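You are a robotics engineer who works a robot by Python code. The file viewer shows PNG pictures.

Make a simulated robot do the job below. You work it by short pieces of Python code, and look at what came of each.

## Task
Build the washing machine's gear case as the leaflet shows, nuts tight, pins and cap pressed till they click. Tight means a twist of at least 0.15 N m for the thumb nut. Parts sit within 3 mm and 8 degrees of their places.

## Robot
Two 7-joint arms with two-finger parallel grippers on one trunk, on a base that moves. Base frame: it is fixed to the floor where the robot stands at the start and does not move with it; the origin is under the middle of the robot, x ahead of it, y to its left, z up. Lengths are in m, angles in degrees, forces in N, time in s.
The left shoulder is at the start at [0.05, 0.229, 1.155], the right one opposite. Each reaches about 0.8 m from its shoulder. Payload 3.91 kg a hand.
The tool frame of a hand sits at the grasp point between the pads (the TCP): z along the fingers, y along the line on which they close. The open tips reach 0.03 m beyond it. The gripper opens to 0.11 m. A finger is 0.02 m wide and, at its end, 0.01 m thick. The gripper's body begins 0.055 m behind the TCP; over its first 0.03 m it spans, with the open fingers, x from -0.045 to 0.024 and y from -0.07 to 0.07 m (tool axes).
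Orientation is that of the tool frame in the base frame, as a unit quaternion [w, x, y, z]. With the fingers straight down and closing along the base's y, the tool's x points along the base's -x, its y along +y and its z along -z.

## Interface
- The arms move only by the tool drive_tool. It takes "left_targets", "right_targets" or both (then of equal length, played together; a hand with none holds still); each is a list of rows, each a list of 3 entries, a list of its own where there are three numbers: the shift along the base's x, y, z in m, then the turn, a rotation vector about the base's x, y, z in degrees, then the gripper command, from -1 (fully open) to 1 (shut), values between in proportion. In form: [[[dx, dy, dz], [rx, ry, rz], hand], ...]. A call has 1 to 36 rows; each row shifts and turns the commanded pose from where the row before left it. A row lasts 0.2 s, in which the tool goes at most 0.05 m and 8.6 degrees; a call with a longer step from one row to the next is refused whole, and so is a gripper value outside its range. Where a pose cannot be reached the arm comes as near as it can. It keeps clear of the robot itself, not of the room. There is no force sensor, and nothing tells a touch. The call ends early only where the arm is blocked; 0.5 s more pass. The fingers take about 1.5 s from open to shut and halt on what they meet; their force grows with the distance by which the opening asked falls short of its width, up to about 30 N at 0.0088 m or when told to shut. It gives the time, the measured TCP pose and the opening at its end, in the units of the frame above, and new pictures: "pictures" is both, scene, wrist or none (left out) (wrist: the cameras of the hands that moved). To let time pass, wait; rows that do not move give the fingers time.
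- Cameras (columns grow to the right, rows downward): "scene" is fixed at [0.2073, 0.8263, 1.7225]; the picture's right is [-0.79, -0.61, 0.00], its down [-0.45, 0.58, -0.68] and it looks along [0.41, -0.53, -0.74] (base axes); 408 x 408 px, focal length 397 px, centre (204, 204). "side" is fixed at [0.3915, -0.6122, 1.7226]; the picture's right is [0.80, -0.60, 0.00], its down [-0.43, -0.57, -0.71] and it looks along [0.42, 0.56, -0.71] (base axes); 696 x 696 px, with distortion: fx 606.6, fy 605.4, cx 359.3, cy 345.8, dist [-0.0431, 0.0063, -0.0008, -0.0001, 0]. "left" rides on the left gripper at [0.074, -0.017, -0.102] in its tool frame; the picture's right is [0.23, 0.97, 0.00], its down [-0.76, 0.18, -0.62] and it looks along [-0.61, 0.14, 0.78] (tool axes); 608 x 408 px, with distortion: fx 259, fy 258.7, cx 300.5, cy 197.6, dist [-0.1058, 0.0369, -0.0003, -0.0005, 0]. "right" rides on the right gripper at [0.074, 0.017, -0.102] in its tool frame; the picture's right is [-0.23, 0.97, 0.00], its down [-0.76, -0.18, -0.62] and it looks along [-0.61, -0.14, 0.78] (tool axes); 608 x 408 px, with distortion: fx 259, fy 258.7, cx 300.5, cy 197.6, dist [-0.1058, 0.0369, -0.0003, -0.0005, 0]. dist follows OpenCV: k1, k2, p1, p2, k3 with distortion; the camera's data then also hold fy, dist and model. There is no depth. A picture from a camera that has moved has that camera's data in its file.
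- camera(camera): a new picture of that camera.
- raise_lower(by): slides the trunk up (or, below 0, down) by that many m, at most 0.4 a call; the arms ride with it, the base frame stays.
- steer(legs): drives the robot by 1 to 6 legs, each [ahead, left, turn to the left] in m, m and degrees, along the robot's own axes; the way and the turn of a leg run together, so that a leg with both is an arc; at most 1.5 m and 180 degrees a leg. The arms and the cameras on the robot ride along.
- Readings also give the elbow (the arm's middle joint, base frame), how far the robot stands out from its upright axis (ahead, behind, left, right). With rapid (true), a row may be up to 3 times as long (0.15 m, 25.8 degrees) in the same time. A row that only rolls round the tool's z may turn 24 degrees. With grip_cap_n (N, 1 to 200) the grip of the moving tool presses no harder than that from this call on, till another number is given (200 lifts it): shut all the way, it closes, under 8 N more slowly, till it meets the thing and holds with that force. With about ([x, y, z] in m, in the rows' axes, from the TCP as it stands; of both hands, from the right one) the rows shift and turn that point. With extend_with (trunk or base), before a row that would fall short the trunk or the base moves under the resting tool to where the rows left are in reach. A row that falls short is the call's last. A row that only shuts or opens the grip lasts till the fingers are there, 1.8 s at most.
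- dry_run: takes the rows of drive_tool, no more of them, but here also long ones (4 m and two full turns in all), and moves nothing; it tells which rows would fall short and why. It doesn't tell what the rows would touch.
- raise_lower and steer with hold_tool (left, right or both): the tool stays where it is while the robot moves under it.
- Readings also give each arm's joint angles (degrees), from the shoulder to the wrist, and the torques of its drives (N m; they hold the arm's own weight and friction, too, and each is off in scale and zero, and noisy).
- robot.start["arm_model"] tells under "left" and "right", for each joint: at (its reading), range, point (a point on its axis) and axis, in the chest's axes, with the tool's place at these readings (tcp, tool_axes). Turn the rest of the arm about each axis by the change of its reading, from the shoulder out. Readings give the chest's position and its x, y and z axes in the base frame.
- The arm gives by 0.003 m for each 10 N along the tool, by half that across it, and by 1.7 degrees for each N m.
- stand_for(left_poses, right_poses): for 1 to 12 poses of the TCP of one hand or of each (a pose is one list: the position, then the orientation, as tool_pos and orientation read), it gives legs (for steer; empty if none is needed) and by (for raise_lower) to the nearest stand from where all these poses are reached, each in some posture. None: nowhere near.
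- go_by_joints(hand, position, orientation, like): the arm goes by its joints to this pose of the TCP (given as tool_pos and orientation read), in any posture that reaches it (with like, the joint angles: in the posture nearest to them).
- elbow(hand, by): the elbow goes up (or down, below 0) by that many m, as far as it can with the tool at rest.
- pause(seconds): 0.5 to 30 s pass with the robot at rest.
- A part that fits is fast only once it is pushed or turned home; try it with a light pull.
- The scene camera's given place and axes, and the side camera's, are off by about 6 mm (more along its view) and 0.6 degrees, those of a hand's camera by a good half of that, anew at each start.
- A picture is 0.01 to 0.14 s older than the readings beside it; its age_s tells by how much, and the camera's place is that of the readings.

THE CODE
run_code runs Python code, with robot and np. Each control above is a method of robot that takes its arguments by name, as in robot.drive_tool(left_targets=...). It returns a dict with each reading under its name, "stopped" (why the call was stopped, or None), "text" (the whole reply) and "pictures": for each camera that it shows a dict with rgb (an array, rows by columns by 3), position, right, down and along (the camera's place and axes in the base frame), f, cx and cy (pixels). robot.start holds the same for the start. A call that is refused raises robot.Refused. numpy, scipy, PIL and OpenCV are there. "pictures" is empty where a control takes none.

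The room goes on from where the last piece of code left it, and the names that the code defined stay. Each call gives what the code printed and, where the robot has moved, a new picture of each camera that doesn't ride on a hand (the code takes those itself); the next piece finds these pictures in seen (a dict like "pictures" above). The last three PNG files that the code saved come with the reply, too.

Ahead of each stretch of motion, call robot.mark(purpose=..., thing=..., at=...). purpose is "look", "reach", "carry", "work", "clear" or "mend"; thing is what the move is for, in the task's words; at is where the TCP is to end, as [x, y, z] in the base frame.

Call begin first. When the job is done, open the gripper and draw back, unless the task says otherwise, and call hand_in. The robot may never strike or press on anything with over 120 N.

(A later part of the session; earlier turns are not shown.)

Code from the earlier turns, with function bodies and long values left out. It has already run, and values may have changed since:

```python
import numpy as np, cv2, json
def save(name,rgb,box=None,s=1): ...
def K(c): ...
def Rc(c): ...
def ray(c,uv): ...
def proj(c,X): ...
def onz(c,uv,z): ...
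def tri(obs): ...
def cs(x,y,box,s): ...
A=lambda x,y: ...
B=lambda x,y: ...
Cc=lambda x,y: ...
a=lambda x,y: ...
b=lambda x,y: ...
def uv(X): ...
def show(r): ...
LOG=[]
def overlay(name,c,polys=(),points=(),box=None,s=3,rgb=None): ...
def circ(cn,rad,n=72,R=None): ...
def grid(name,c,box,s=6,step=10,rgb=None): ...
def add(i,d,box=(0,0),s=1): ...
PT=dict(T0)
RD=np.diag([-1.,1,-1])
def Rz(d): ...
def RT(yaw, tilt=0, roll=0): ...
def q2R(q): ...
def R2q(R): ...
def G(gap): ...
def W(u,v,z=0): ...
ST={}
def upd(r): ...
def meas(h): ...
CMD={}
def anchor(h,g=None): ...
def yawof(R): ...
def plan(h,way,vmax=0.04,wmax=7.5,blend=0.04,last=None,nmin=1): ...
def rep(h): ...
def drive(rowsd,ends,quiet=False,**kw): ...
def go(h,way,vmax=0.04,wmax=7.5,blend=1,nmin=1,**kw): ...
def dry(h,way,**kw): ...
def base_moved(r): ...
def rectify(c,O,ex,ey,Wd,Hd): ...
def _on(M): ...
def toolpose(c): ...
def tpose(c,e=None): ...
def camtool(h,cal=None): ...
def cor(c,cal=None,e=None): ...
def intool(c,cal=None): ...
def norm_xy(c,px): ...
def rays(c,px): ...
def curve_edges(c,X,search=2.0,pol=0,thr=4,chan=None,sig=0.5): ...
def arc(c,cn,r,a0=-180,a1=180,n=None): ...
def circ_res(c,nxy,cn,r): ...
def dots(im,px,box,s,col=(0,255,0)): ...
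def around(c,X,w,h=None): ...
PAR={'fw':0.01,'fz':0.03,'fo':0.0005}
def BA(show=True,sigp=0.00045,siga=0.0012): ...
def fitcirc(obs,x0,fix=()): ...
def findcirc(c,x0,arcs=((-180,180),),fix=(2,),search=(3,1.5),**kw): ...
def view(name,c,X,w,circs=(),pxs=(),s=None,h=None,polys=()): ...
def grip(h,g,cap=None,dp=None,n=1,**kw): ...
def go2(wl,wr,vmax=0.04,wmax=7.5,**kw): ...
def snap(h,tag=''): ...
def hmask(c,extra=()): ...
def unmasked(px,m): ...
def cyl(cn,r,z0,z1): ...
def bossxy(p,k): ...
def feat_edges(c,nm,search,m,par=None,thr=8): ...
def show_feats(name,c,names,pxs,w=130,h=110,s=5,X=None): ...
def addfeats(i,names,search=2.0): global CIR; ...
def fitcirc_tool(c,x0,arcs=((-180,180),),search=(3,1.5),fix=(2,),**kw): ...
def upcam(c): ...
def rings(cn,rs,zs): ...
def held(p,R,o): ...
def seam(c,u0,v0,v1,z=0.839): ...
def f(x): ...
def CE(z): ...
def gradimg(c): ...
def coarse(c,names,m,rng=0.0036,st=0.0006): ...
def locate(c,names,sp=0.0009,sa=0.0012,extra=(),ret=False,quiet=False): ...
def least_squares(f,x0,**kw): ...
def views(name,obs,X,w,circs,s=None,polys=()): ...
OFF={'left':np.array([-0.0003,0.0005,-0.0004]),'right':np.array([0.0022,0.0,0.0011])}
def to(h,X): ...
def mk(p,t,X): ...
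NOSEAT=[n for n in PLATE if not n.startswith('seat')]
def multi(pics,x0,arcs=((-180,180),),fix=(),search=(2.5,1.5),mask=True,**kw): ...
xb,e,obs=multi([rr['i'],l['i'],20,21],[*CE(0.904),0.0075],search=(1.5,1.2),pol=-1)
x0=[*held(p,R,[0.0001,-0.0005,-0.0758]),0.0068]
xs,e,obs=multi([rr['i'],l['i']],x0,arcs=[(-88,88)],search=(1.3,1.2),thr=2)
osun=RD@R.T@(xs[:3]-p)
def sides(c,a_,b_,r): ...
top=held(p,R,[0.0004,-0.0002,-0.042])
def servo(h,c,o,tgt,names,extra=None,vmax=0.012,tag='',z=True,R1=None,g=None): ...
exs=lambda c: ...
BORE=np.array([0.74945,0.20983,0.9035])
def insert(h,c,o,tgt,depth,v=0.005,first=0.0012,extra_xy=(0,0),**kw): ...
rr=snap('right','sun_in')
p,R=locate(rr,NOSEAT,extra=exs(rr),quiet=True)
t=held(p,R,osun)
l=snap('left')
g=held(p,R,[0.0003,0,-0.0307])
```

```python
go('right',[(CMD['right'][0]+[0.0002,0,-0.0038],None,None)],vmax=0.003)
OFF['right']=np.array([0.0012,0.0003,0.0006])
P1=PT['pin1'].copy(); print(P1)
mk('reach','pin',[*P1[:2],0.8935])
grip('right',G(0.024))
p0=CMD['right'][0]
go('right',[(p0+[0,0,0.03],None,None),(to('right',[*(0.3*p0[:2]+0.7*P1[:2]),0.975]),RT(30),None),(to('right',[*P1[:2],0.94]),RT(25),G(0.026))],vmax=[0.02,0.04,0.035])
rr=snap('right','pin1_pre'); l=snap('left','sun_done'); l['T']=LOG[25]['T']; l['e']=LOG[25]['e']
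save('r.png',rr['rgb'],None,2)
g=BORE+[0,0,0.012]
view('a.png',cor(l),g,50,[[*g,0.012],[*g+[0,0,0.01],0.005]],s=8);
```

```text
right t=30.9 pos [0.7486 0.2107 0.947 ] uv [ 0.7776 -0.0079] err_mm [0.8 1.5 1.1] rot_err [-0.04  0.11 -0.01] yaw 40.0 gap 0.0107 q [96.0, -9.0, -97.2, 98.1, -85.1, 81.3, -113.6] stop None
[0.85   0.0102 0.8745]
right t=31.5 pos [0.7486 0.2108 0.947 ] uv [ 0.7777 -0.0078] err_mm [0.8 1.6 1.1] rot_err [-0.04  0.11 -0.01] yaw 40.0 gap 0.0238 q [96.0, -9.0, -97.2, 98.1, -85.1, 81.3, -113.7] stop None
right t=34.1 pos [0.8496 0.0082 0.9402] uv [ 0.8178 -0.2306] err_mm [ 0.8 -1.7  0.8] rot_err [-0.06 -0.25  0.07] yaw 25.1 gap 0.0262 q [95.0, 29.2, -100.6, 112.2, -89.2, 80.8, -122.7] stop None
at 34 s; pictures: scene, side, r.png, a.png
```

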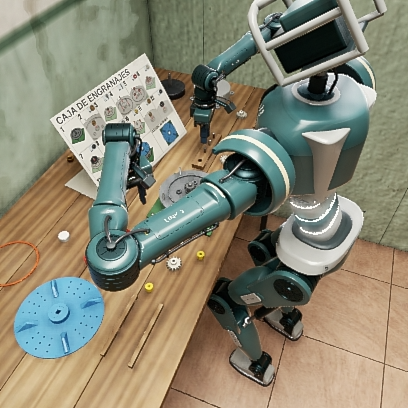

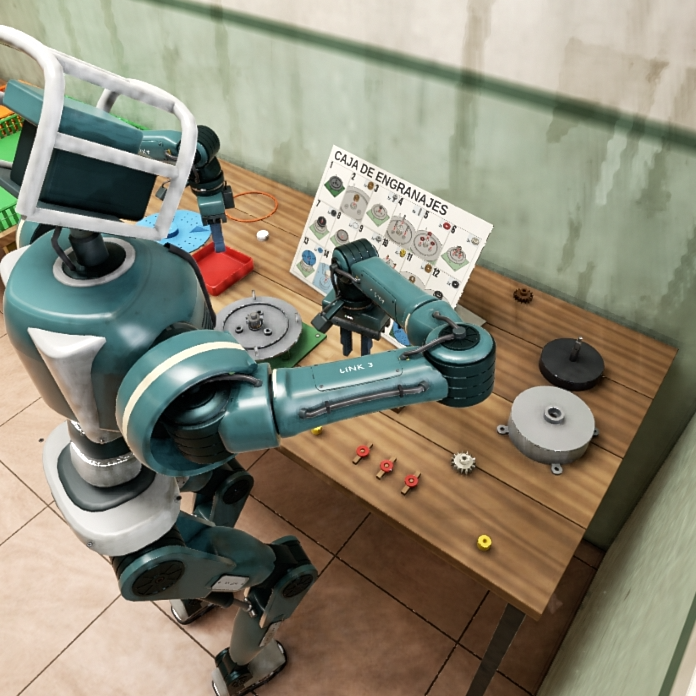

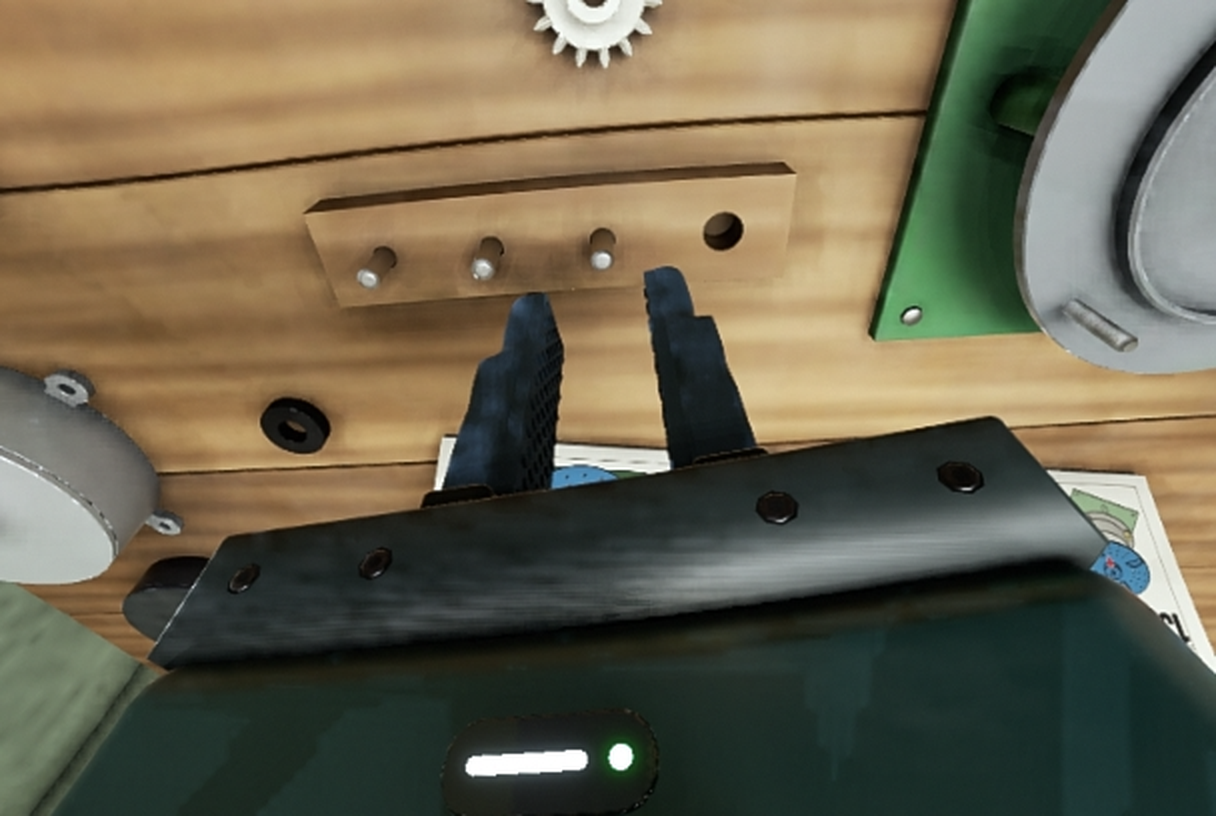

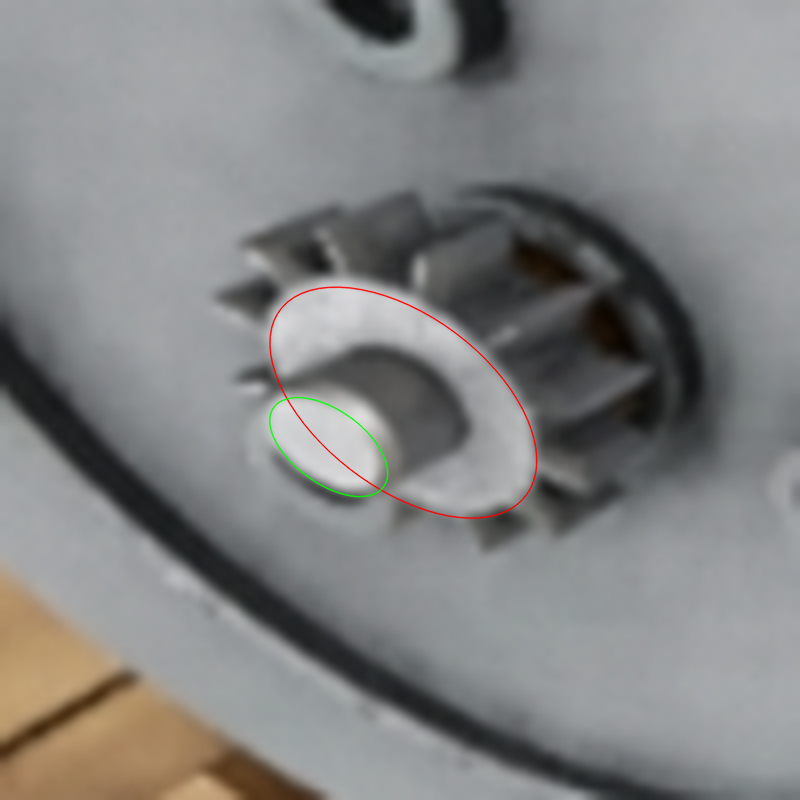

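```python
locate(rr,['rim','lip_o'],quiet=True)
PINS=[]
for k in(1,2,3):
    x,e,obs=multi([rr['i'],15,14,6],[*PT[f'pin{k}'],0.0033],search=(2,1.3),pol=1); PINS.append(x[:3]); print(x,e,uv(x[:3]))
    h,e,_=multi([rr['i'],15,14],[*x[:2],0.8537,0.0048],arcs=[(-80,80)],fix=(2,),search=(2,1.3),pol=-1); print('  hole',h,(h[:2]-x[:2])*1000)
OFF['right']=tpose(rr)[0]-rr['cp']
P1=PINS[0]; X=[*P1[:2],P1[2]-0.011+0.0297]
go('right',[(to('right',X),None,G(0.022))],vmax=0.014)
rr=snap('right','pin1_at'); c=cor(rr)
xs,e,px=findcirc(c,[*P1,0.0033],search=(3,2,1.3),pol=1); print(xs,e)
p,R=tpose(rr); print('in tool',RD@R.T@(xs[:3]-p)*1000)
view('a.png',c,P1,40,[xs],[px]);
```

```text
locate 30 e [-0.5  1.1  0.8] [-0.04  0.03 -0.  ] pose-cmd [ 0.53 -0.21  1.6 ] 
[0.8504 0.01   0.8738 0.003 ] 0.26457630270282795 [ 0.819  -0.2291  0.8738]
  hole [0.8513 0.0106 0.8537 0.0049] [0.8627 0.624 ]
[ 0.8622 -0.0301  0.874   0.003 ] 0.2617664895670839 [ 0.8191 -0.2709  0.874 ]
  hole [ 0.8631 -0.0303  0.8537  0.0048] [ 0.833  -0.2182]
[ 0.8744 -0.0709  0.8739  0.003 ] 0.3080991657617493 [ 0.8193 -0.3134  0.8739]
  hole [ 0.8752 -0.0712  0.8537  0.0048] [ 0.8169 -0.3096]
right t=35.4 pos [0.8504 0.0089 0.8917] uv [ 0.8187 -0.2301] err_mm [ 0.5 -1.3  0.8] rot_err [-0.06 -0.25  0.07] yaw 25.1 gap 0.0234 q [91.3, 27.6, -105.8, 110.2, -94.4, 75.3, -122.2] stop None
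[0.8496 0.0089 0.8738 0.0041] 0.21975467136691174
in tool [ -0.891   -0.0081 -17.3598]
at 35 s; pictures: scene, side, a.png
```

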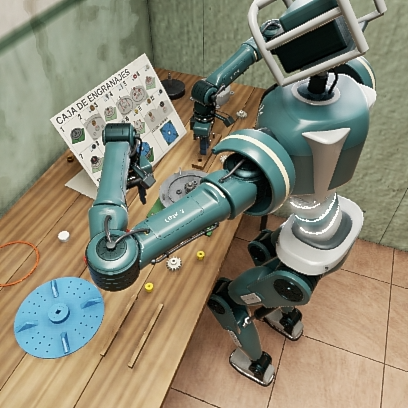

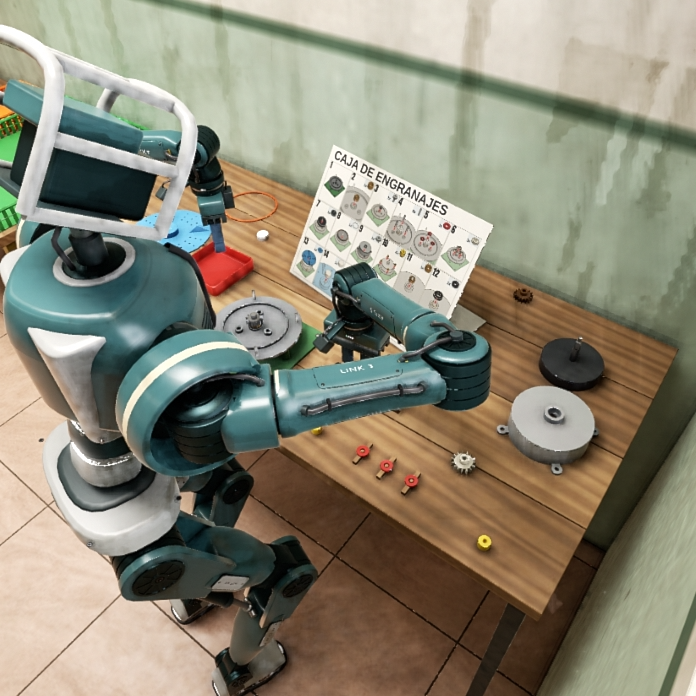

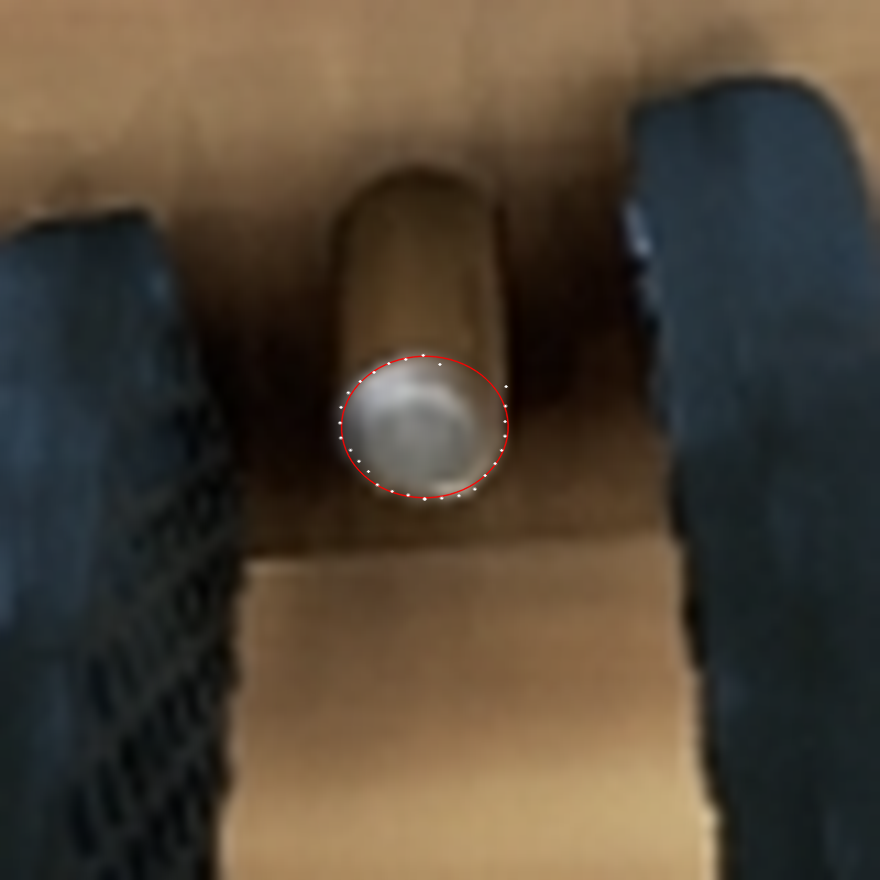

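```python
def BO(k,z): return np.array([*bossxy(PAR,k),z])
def sunmask(): return [cyl(CE(0),0.018,0.903,0.916),cyl(CE(0),0.0065,0.915,0.926)]
exp_=lambda c:sunmask()+[cyl(c['tp'],0.0055,c['tp'][2]-0.055,c['tp'][2]-0.02)]+[cyl(BO(k,0),0.005,0.899,0.928) for k in DONEP]
DONEP=[]
def pinfeats(): return ['rim','lip_i','lip_o']+[f'{n}{k}' for k in(1,2,3) for n in('hole','boss') if not(n=='hole' and k in DONEP)]
def carry_pin(k,yaw):
    grip('right',1,cap=40)
    mk('carry','pin',BO(k,0.945)); p0=CMD['right'][0]; T=BO(k,0.972)
    go('right',[(p0+[0,0,0.02],None,None),(p0+[0,0,0.07],None,None),(to('right',[*(0.55*p0[:2]+0.45*T[:2]),0.995]),RT(0.5*(yaw+25)),None),(to('right',[*T[:2],0.99]),RT(yaw),None),(to('right',T),None,None)],vmax=[0.012,0.035,0.04,0.04,0.02])
    rr=snap('right','pin_over'); l=snap('left','pin_over')
    p,R=locate(rr,pinfeats(),extra=exp_(rr),quiet=True); OFF['right']=p-rr['cp']
    locate(l,pinfeats(),extra=exp_(rr),quiet=True)
    return rr,l,p,R
rr,l,p,R=carry_pin(2,40)
t=held(p,R,[-0.0005,0,-0.051]); top=held(p,R,[-0.0005,0,-0.03])
save('a.png',np.hstack([view(None,c,t,35,[[*t,0.004],[*BO(2,PAR['zb']),PAR['rh']]],s=9,polys=sides(c,t,top,0.004)) for c in(cor(rr),cor(l))]))
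```

```text
right t=36.2 pos [0.8503 0.009  0.8915] uv [ 0.8186 -0.23  ] err_mm [ 0.4 -1.2  0.6] rot_err [-0.06 -0.25  0.07] yaw 25.1 gap 0.0065 q [91.3, 27.6, -105.8, 110.2, -94.4, 75.3, -122.2] stop None
right t=39.1 pos [0.7733 0.235  0.9704] uv [0.8082 0.0085] err_mm [ 1.2  0.4 -0. ] rot_err [0.   0.   0.13] yaw 40.1 gap 0.0065 q [97.4, -12.4, -95.6, 88.8, -82.6, 83.1, -119.8] stop None
locate 33 e [0.4 0.3 0.4] [-0.11  0.1  -0.02] pose-cmd [2.45 0.28 0.11] 
locate 34 e [ 0.1  0.7 -0.1] [-0.09  0.08  0.05] pose-cmd [-0.88  0.84  0.24]
at 39 s; pictures: scene, side, a.png
```

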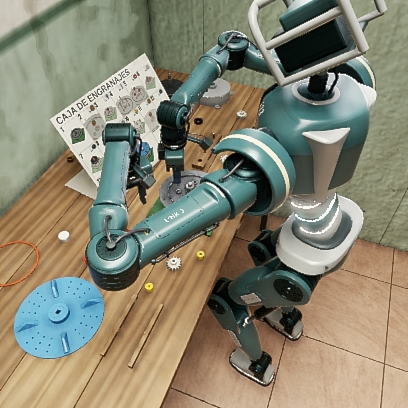

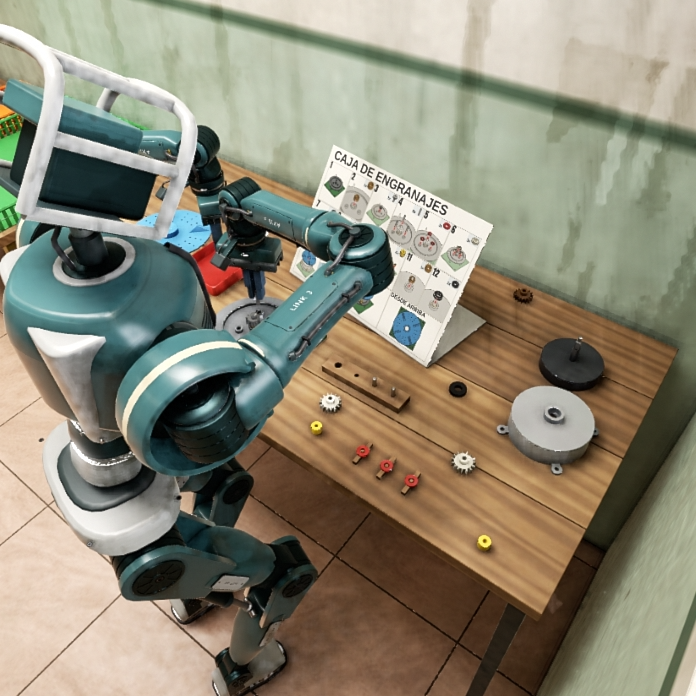

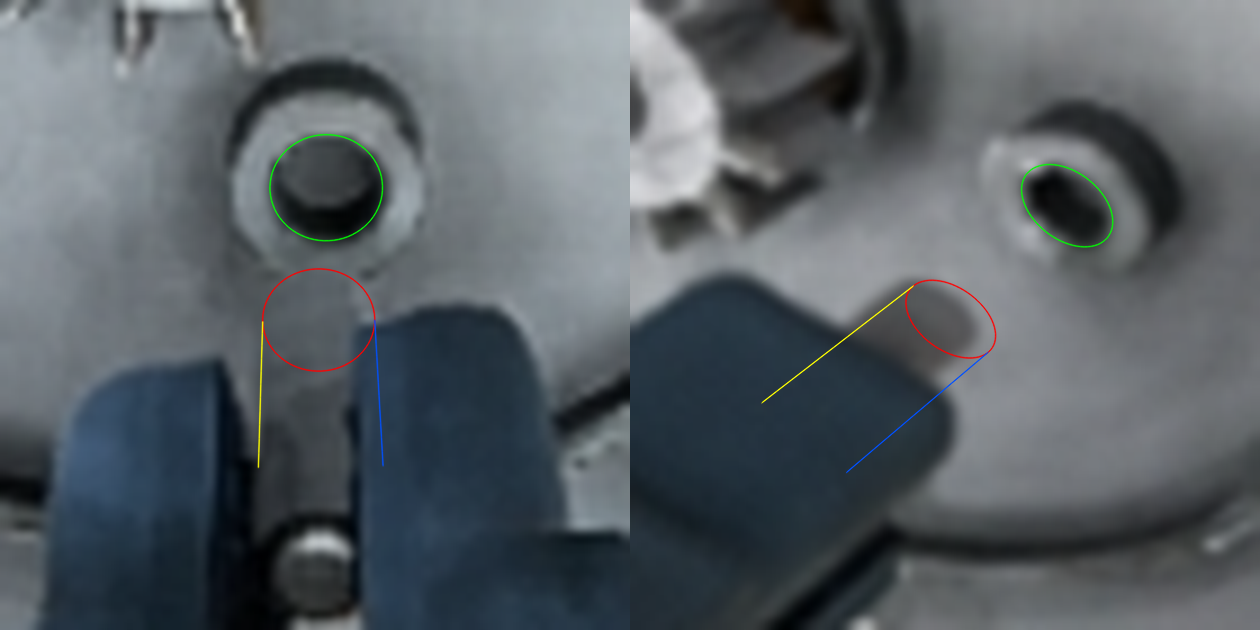

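```python
def avg(c,n=5):
    c['rgb']=np.mean([c['rgb'].astype(float)]+[robot.camera(camera=c['cam'])['pictures'][c['cam']]['rgb'].astype(float) for i in range(n-1)],0); return c
_snap=snap
def snap(h,tag='',n=4): return avg(_snap(h,tag),n)
avg(rr,6);avg(l,6)
def enh(c,X,w,s=9,circs=(),pxs=(),polys=(),h=None):
    box=around(c,X,w,h); cc=dict(c); im=np.asarray(c['rgb'],float); sub=im[max(box[1],0):box[3],max(box[0],0):box[2]]
    lo,hi=np.percentile(sub,[8,97]); cc['rgb']=np.clip((im-lo)/(hi-lo),0,1)**0.9*255
    return view(None,cc,X,w,circs,pxs,s=s,polys=polys,h=h)
def fit_rod(cams,p,R,ob,ot,r,rend,L0=0.002,L1=0.016,search=(2.0,1.3),thr=1.5,sy=0.0003,masks=None):
    """rod held in the tool: top point ot known, lower end ob fitted (z-up tool frame)"""
    ob=np.array(ob,float); ot=np.array(ot,float)
    def geo(o):
        b_=held(p,R,o); t_=held(p,R,ot); ax=(t_-b_)/np.linalg.norm(t_-b_); return b_,ax
    for sr in search:
        b_,ax=geo(ob); D=[]
        for j,c in enumerate(cams):
            m=masks[j] if masks else hmask(c)
            S_=[unmasked(curve_edges(c,X,sr,thr=thr,sig=0.7),m) for X in sides(c,b_+ax*L0,b_+ax*L1,r)]
            E_=unmasked(curve_edges(c,arc(c,b_,rend,-75,75,12),sr,thr=thr,sig=0.7),m); D.append((c,S_,E_))
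        def f(o):
            b_,ax=geo(o); out=[[(o[1]-ot[1])/sy*0.3]]
            for c,S_,E_ in D:
                for px in S_:
                    if len(px):
                        v=rays(c,px); n=np.cross(v,ax); n/=np.linalg.norm(n,axis=1)[:,None]; d=b_-c['position']
                        out.append((np.abs(n@d)-r)/(d@c['along'])*c['f'])
                if len(E_): out.append(circ_res(c,norm_xy(c,E_),b_,rend))
            return np.concatenate(out)
        s=least_squares(f,ob,loss='soft_l1',f_scale=0.3,x_scale=0.001); ob=s.x
    return ob,float(np.median(np.abs(s.fun))),D
def pin_in_hand(rr,l,p,R,ob0=(-0.0015,0,-0.0505),zt=-0.018):
    x,e,px=fitcirc_tool(rr,[-0.0007,0,zt,0.003],search=(2,1.3),pol=0); ot=x[:3].copy(); print('top',x*1000,e)
    ob,e,D=fit_rod([cor(rr),cor(l)],p,R,ob0,ot,0.004,0.0036); print('end',ob*1000,e)
    t=held(p,R,ob); top=held(p,R,ot)
    save('a.png',np.hstack([enh(c,t,28,11,[[*t,0.0036],[*top,x[3]]],[*S_,E_],sides(c,t,top,0.004)) for c,S_,E_ in D]))
    return ob,ot
opin,otop=pin_in_hand(rr,l,p,R)
```

```text
top [  0.2528  -0.2928 -18.       2.9029] 0.7119431440860081
end [ -1.626   -0.0809 -50.4359] 0.07739255416555747
at 39 s; pictures: a.png
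```

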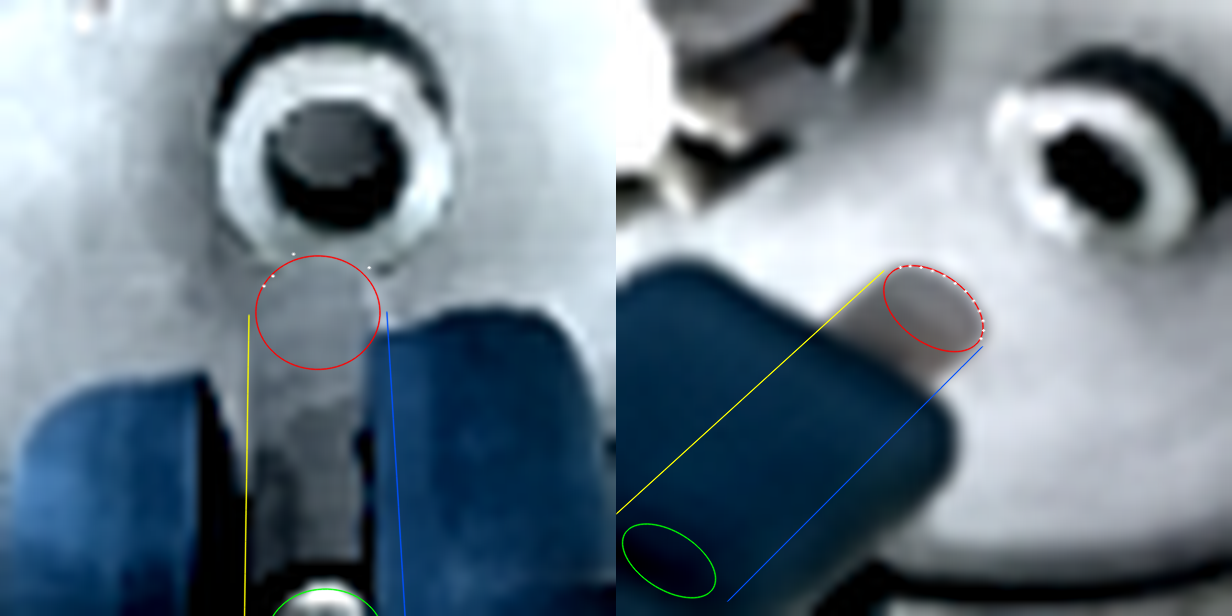

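```python
opin[1]=-0.0003
H=BO(2,PAR['zb'])
rr=servo('right',rr,opin,H+[0,0,0.003],pinfeats(),exp_); p,R=tpose(rr)
LW=l['i']
def watch(tag=''):
    l=snap('left',tag); l['T']=LOG[LW]['T']; l['e']=LOG[LW]['e']; return l
l=watch()
def pinview(name='a.png'):
    t=held(p,R,opin); top=held(p,R,otop)
    save(name,np.hstack([enh(c,t+[0,0,0.008],30,11,[[*t,0.0036],[*H,PAR['rh']],[*top,0.003]],[],sides(c,t,top,0.004)) for c in(cor(rr),cor(l))]))
pinview()
```

```text
locate 35 e [-0.1  0.3  0.3] [-0.14  0.11 -0.04] pose-cmd [1.42 0.99 0.75] 
  off mm [-0.99  0.66  0.64] gap 0.0065 t 40.1
at 40 s; pictures: scene, side, a.png
```

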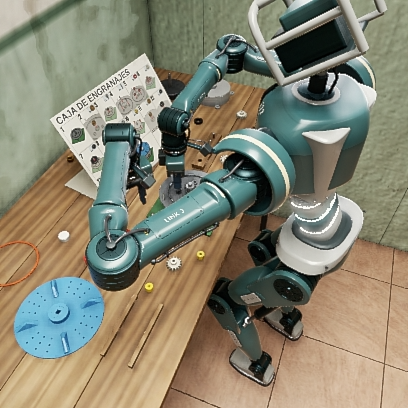

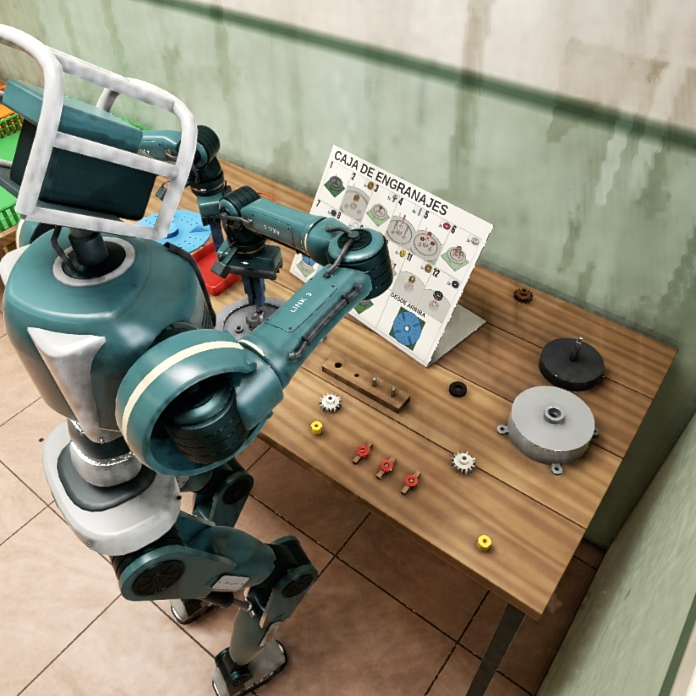

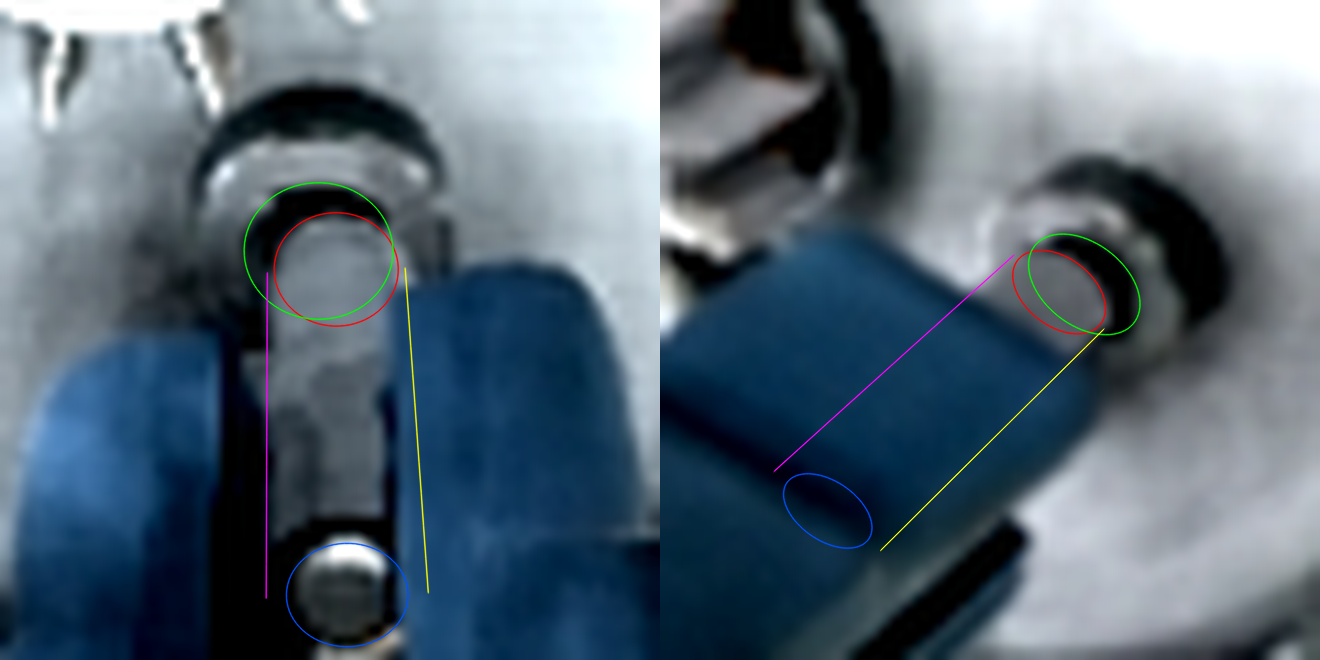

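```python
opin=opin+[0.0002,0,0.0002]
rr=servo('right',rr,opin,H+[0,0,0.0025],pinfeats(),exp_); p,R=tpose(rr); l=watch(); pinview(); print(ST['right_joint torques'])
```

```text
locate 37 e [-0.1 -0.7  0.2] [-0.14  0.08 -0.07] pose-cmd [1.34 1.03 0.9 ] 
  off mm [-0.12  0.07  0.14] gap 0.0065 t 40.5
[11.33, 1.31, 6.49, -0.15, -0.04, -0.07, -0.04]
at 41 s; pictures: scene, side, a.png
```

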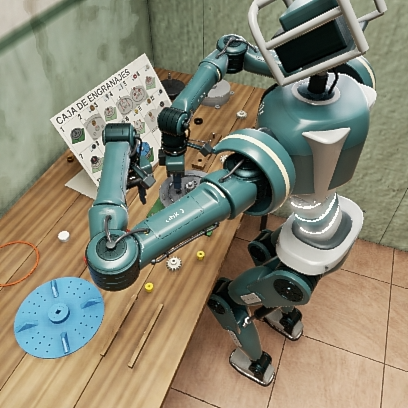

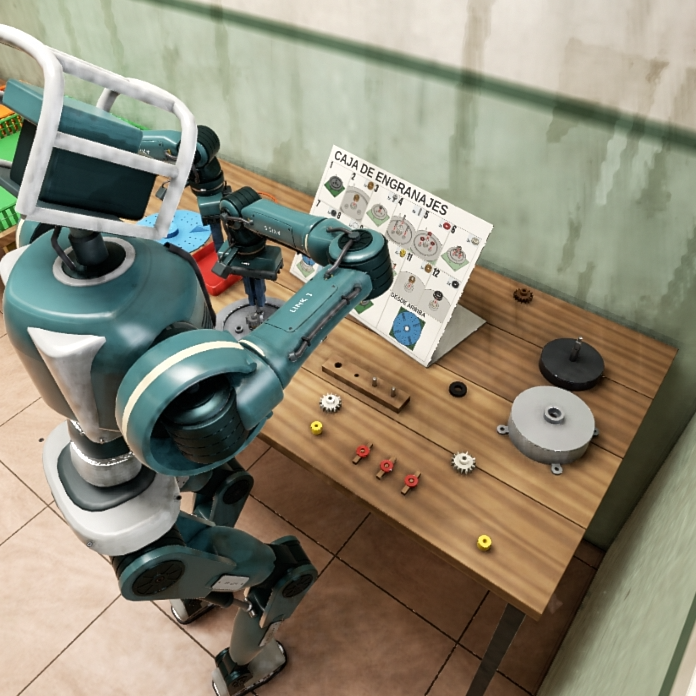

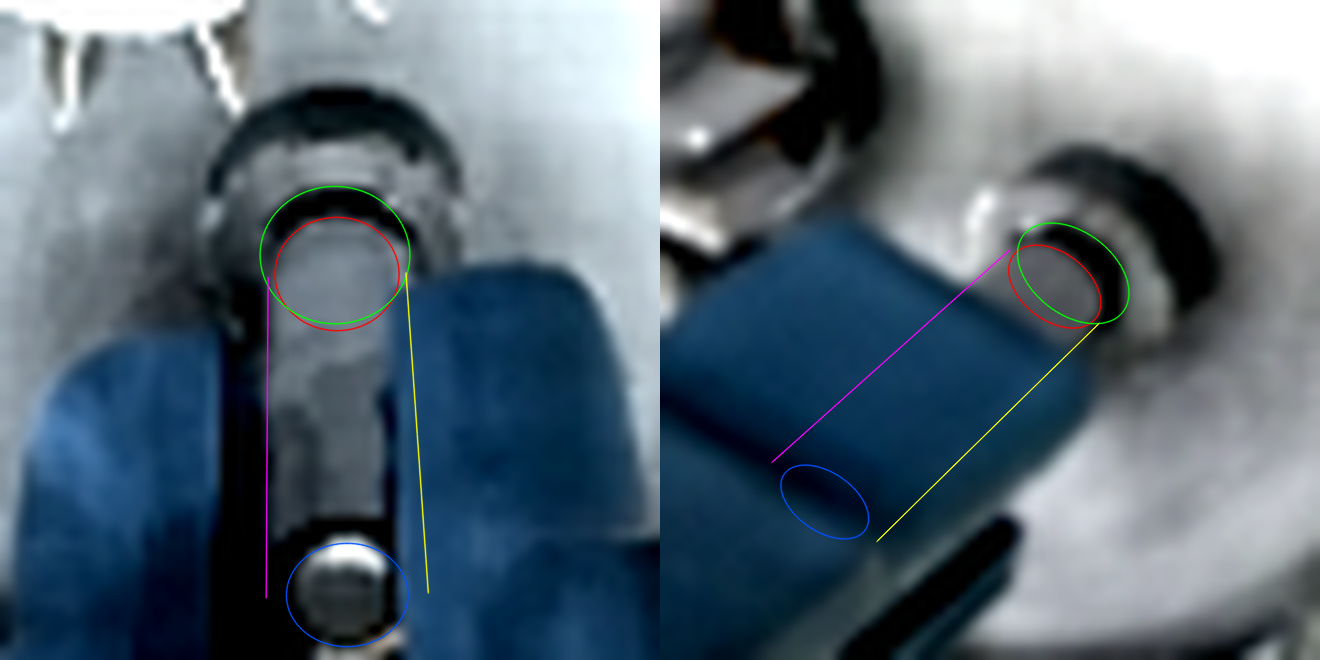

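```python
mk('work','pin',BO(2,0.942))
go('right',[(CMD['right'][0]+[0,0,-0.0125],None,None)],vmax=0.003)
rr=snap('right','pin_press'); p,R=locate(rr,pinfeats(),extra=exp_(rr),quiet=True); l=watch()
print('end',(held(p,R,opin)-H)*1000,ST['right_joint torques']); pinview()
```

```text
right t=41.9 pos [0.7732 0.2339 0.9439] uv [0.8078 0.0075] err_mm [ 1.1 -0.9  5.5] rot_err [-0.36 -0.01 -0.01] yaw 40.0 gap 0.0065 q [94.8, -13.0, -98.5, 88.3, -84.8, 80.9, -119.6] stop None
locate 39 e [-0.   1.  -0.4] [-0.11  0.11  0.03] pose-cmd [1.04 0.57 4.34] 
end [-0.4736 -0.5567 -6.4058] [8.76, 0.13, 4.17, -0.79, -0.42, -0.71, 0.02]
at 42 s; pictures: scene, side, a.png
```

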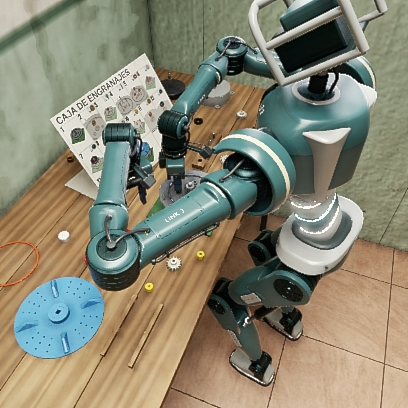

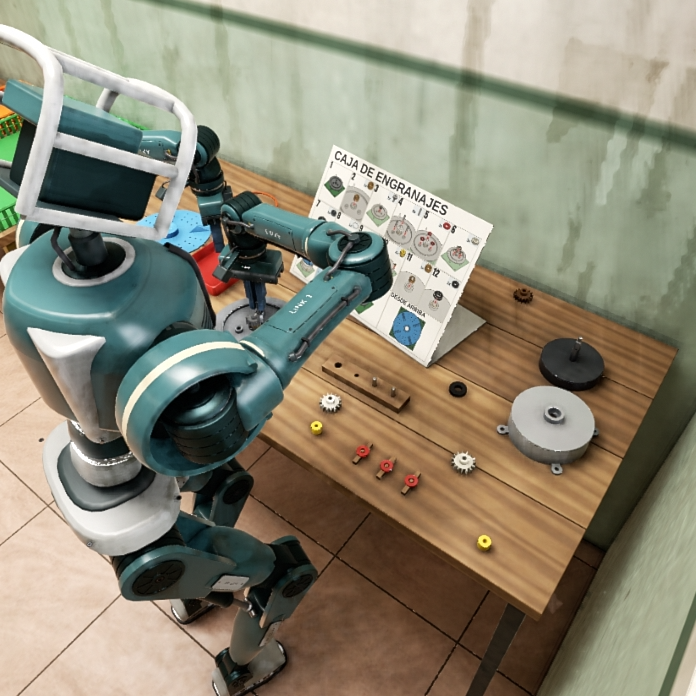

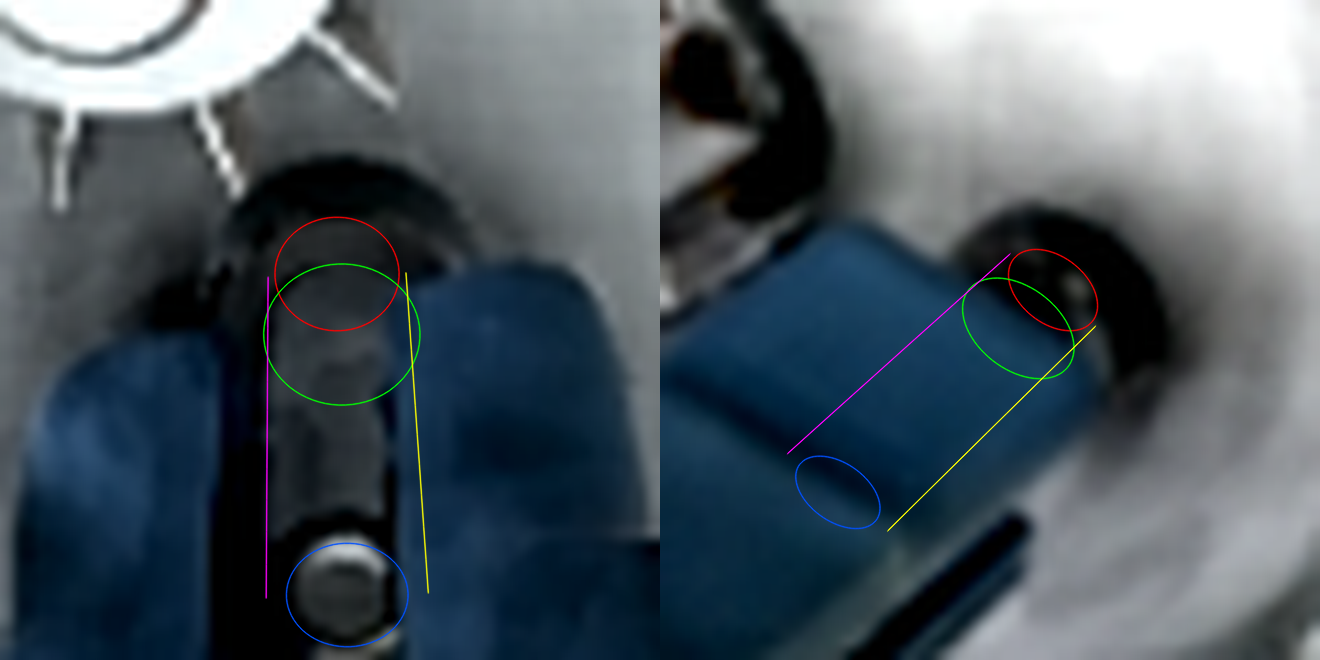

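```python
go('right',[(CMD['right'][0]+[0,0,-0.0045],None,None)],vmax=0.003)
rr=snap('right','pin_press2'); p,R=locate(rr,pinfeats(),extra=exp_(rr),quiet=True); l=watch()
print('end',(held(p,R,opin)-H)*1000,ST['right_joint torques']); pinview()
```

```text
right t=42.6 pos [0.7731 0.234  0.9437] uv [0.8077 0.0076] err_mm [ 1.  -0.8  9.8] rot_err [-0.18 -0.19  0.13] yaw 40.1 gap 0.0065 q [94.8, -13.0, -98.6, 88.4, -85.1, 80.7, -119.4] stop None
locate 41 e [-0.1  0.9 -0.4] [-0.16  0.1  -0.01] pose-cmd [0.98 0.82 8.64] 
end [-0.4114 -0.3228 -6.6137] [7.24, -0.32, 1.44, 0.59, 0.02, -0.55, 0.06]
at 43 s; pictures: scene, side, a.png
```

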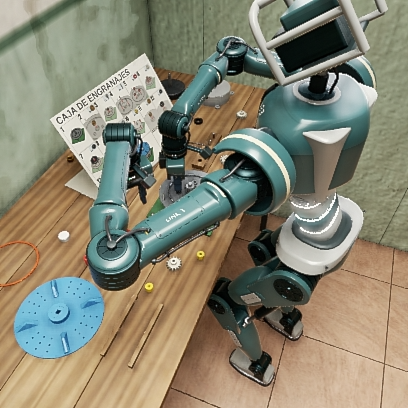

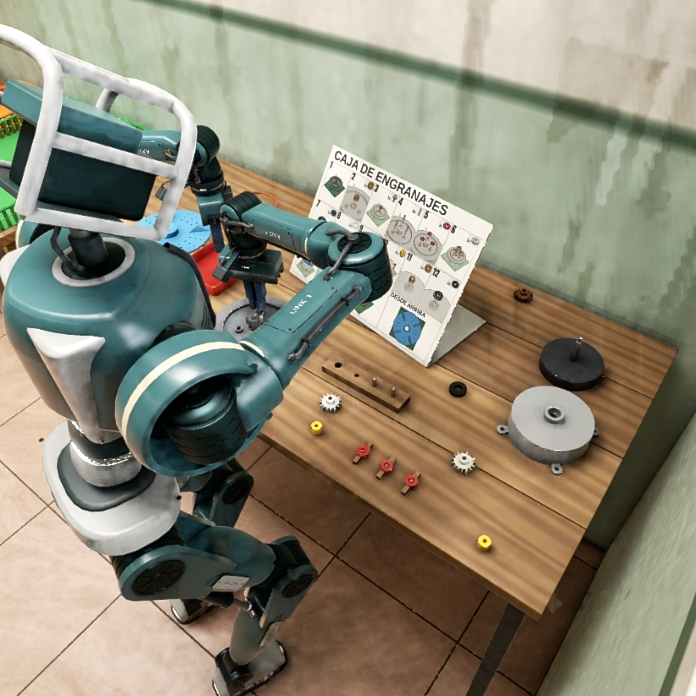

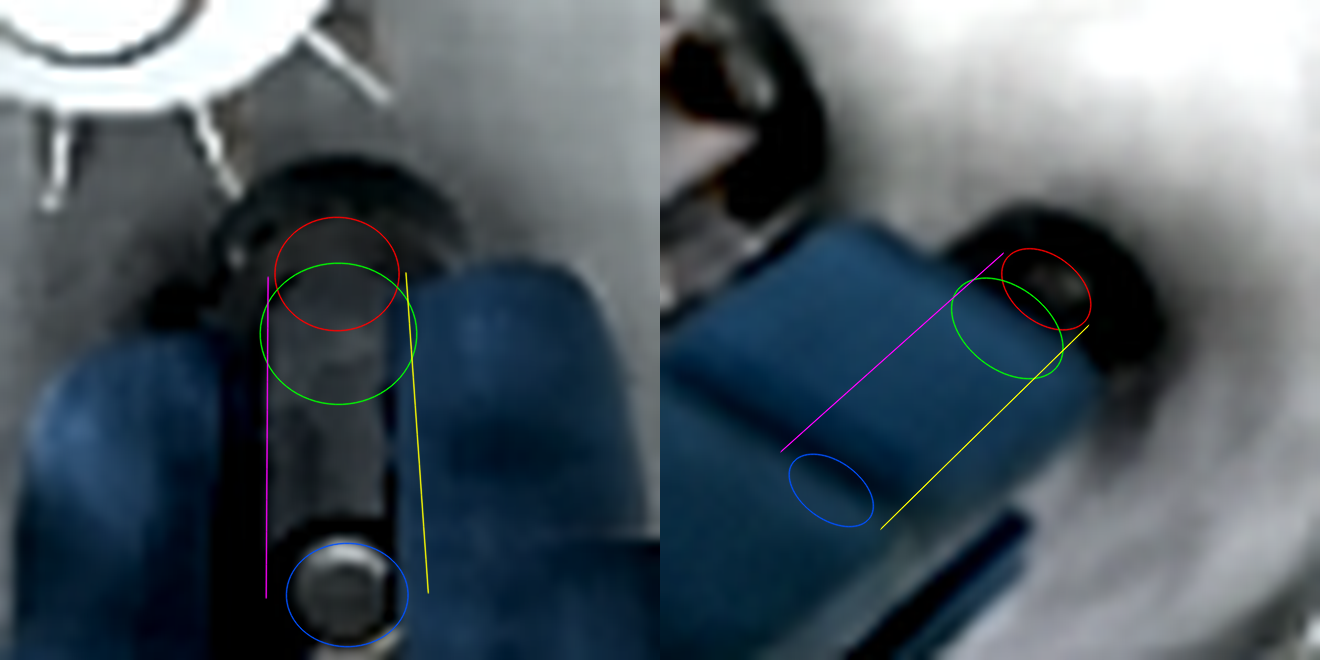

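```python
p0=CMD['right'][0]
go('right',[(p0+[0,0,0.0077],None,None)],vmax=0.005,quiet=True)
go('right',[(p0+[0,0,0.0127],None,None)],vmax=0.002,grip_cap_n=2.5)
rr=snap('right','pin_pull'); p,R=locate(rr,pinfeats(),extra=exp_(rr),quiet=True); l=watch()
print('end if it followed',(held(p,R,opin)-H)*1000,ST['right_joint torques']); pinview()
```

```text
right t=44.7 pos [0.7727 0.2349 0.9471] uv [0.8076 0.0086] err_mm [0.6 0.1 0.5] rot_err [-0.32 -0.12  0.13] yaw 40.1 gap 0.0075 q [95.3, -13.1, -98.1, 88.3, -84.6, 81.2, -119.5] stop None
locate 43 e [ 0.8  1.1 -0.3] [-0.12  0.11 -0.04] pose-cmd [1.47 1.67 0.27] 
end if it followed [ 0.1226  0.5174 -2.2834] [12.57, 0.26, 7.79, 0.14, 0.22, -0.51, 0.11]
at 45 s; pictures: scene, side, a.png
```

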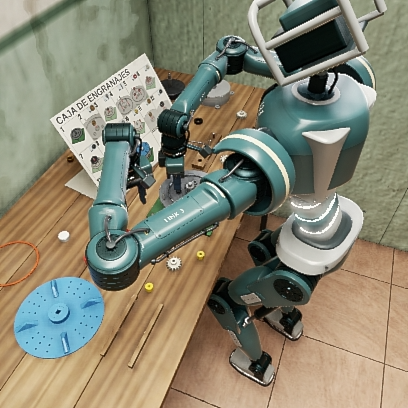

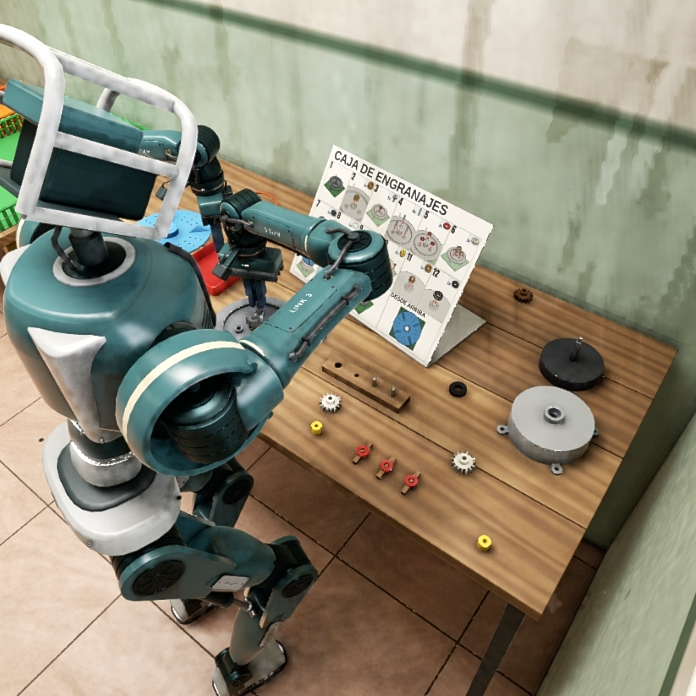

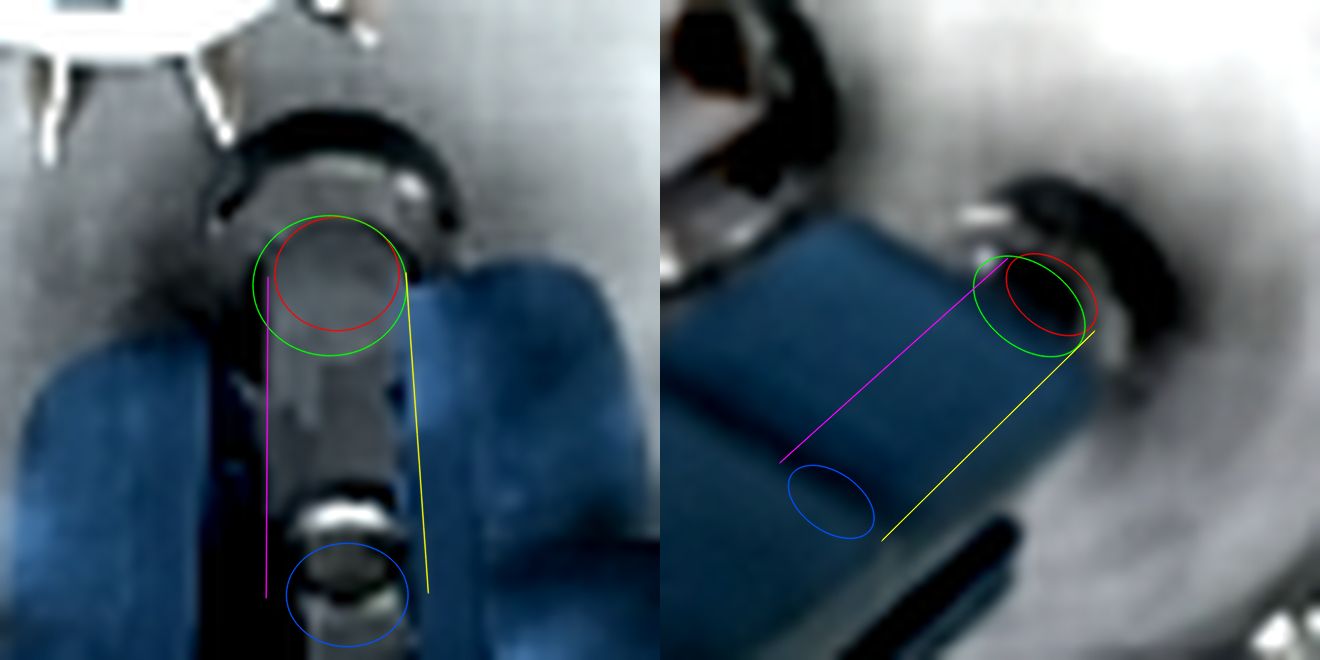

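```python
DONEP.append(2)
def reach_pin(n):
    Pn=PINS[n]; X=[*Pn[:2],Pn[2]-0.0105+0.0297]; mk('reach','pin',X)
    grip('right',G(0.018),cap=40,quiet=True)
    p0=CMD['right'][0]; y0=yawof(CMD['right'][1]); OFF['right']=np.array([0.0003,-0.0002,0.0014])
    go('right',[(p0+[0,0,0.025],None,None),(to('right',[*(0.35*p0[:2]+0.65*Pn[:2]),0.972]),RT(0.3*y0+0.7*25),G(0.024)),(to('right',[*Pn[:2],0.925]),RT(25),None),(to('right',X),None,None)],vmax=[0.02,0.04,0.035,0.012])
    rr=snap('right','pin_at'); c=cor(rr)
    xs,e,px=findcirc(c,[*Pn,0.0038],search=(3,2,1.3),pol=1); p,R=tpose(rr); print('in tool',RD@R.T@(xs[:3]-p)*1000,xs[3],e)
    view('a.png',c,Pn,40,[xs],[px]); return rr
rr=reach_pin(1)
l=watch(); save('b.png',enh(cor(l),CE(0.91),70,7,[[*BO(2,0.9245),0.003]]))
dry('right',[(CMD['right'][0]+[0,0,0.09],None,None),(BO(1,0.99),RT(10),None),(BO(1,0.935),None,None)]);
```

```text
right t=48.6 pos [ 0.8615 -0.0287  0.893 ] uv [ 0.8188 -0.2693] err_mm [-0.4  1.2  1.2] rot_err [0.34 0.07 0.18] yaw 25.2 gap 0.0236 q [91.8, 34.7, -105.9, 111.4, -94.0, 75.3, -128.2] stop None
in tool [  0.2698  -1.0544 -18.6542] 0.0033970264306386576 0.18050391398983462
13 rows: every row is in reach
at 49 s; pictures: scene, side, a.png, b.png
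```

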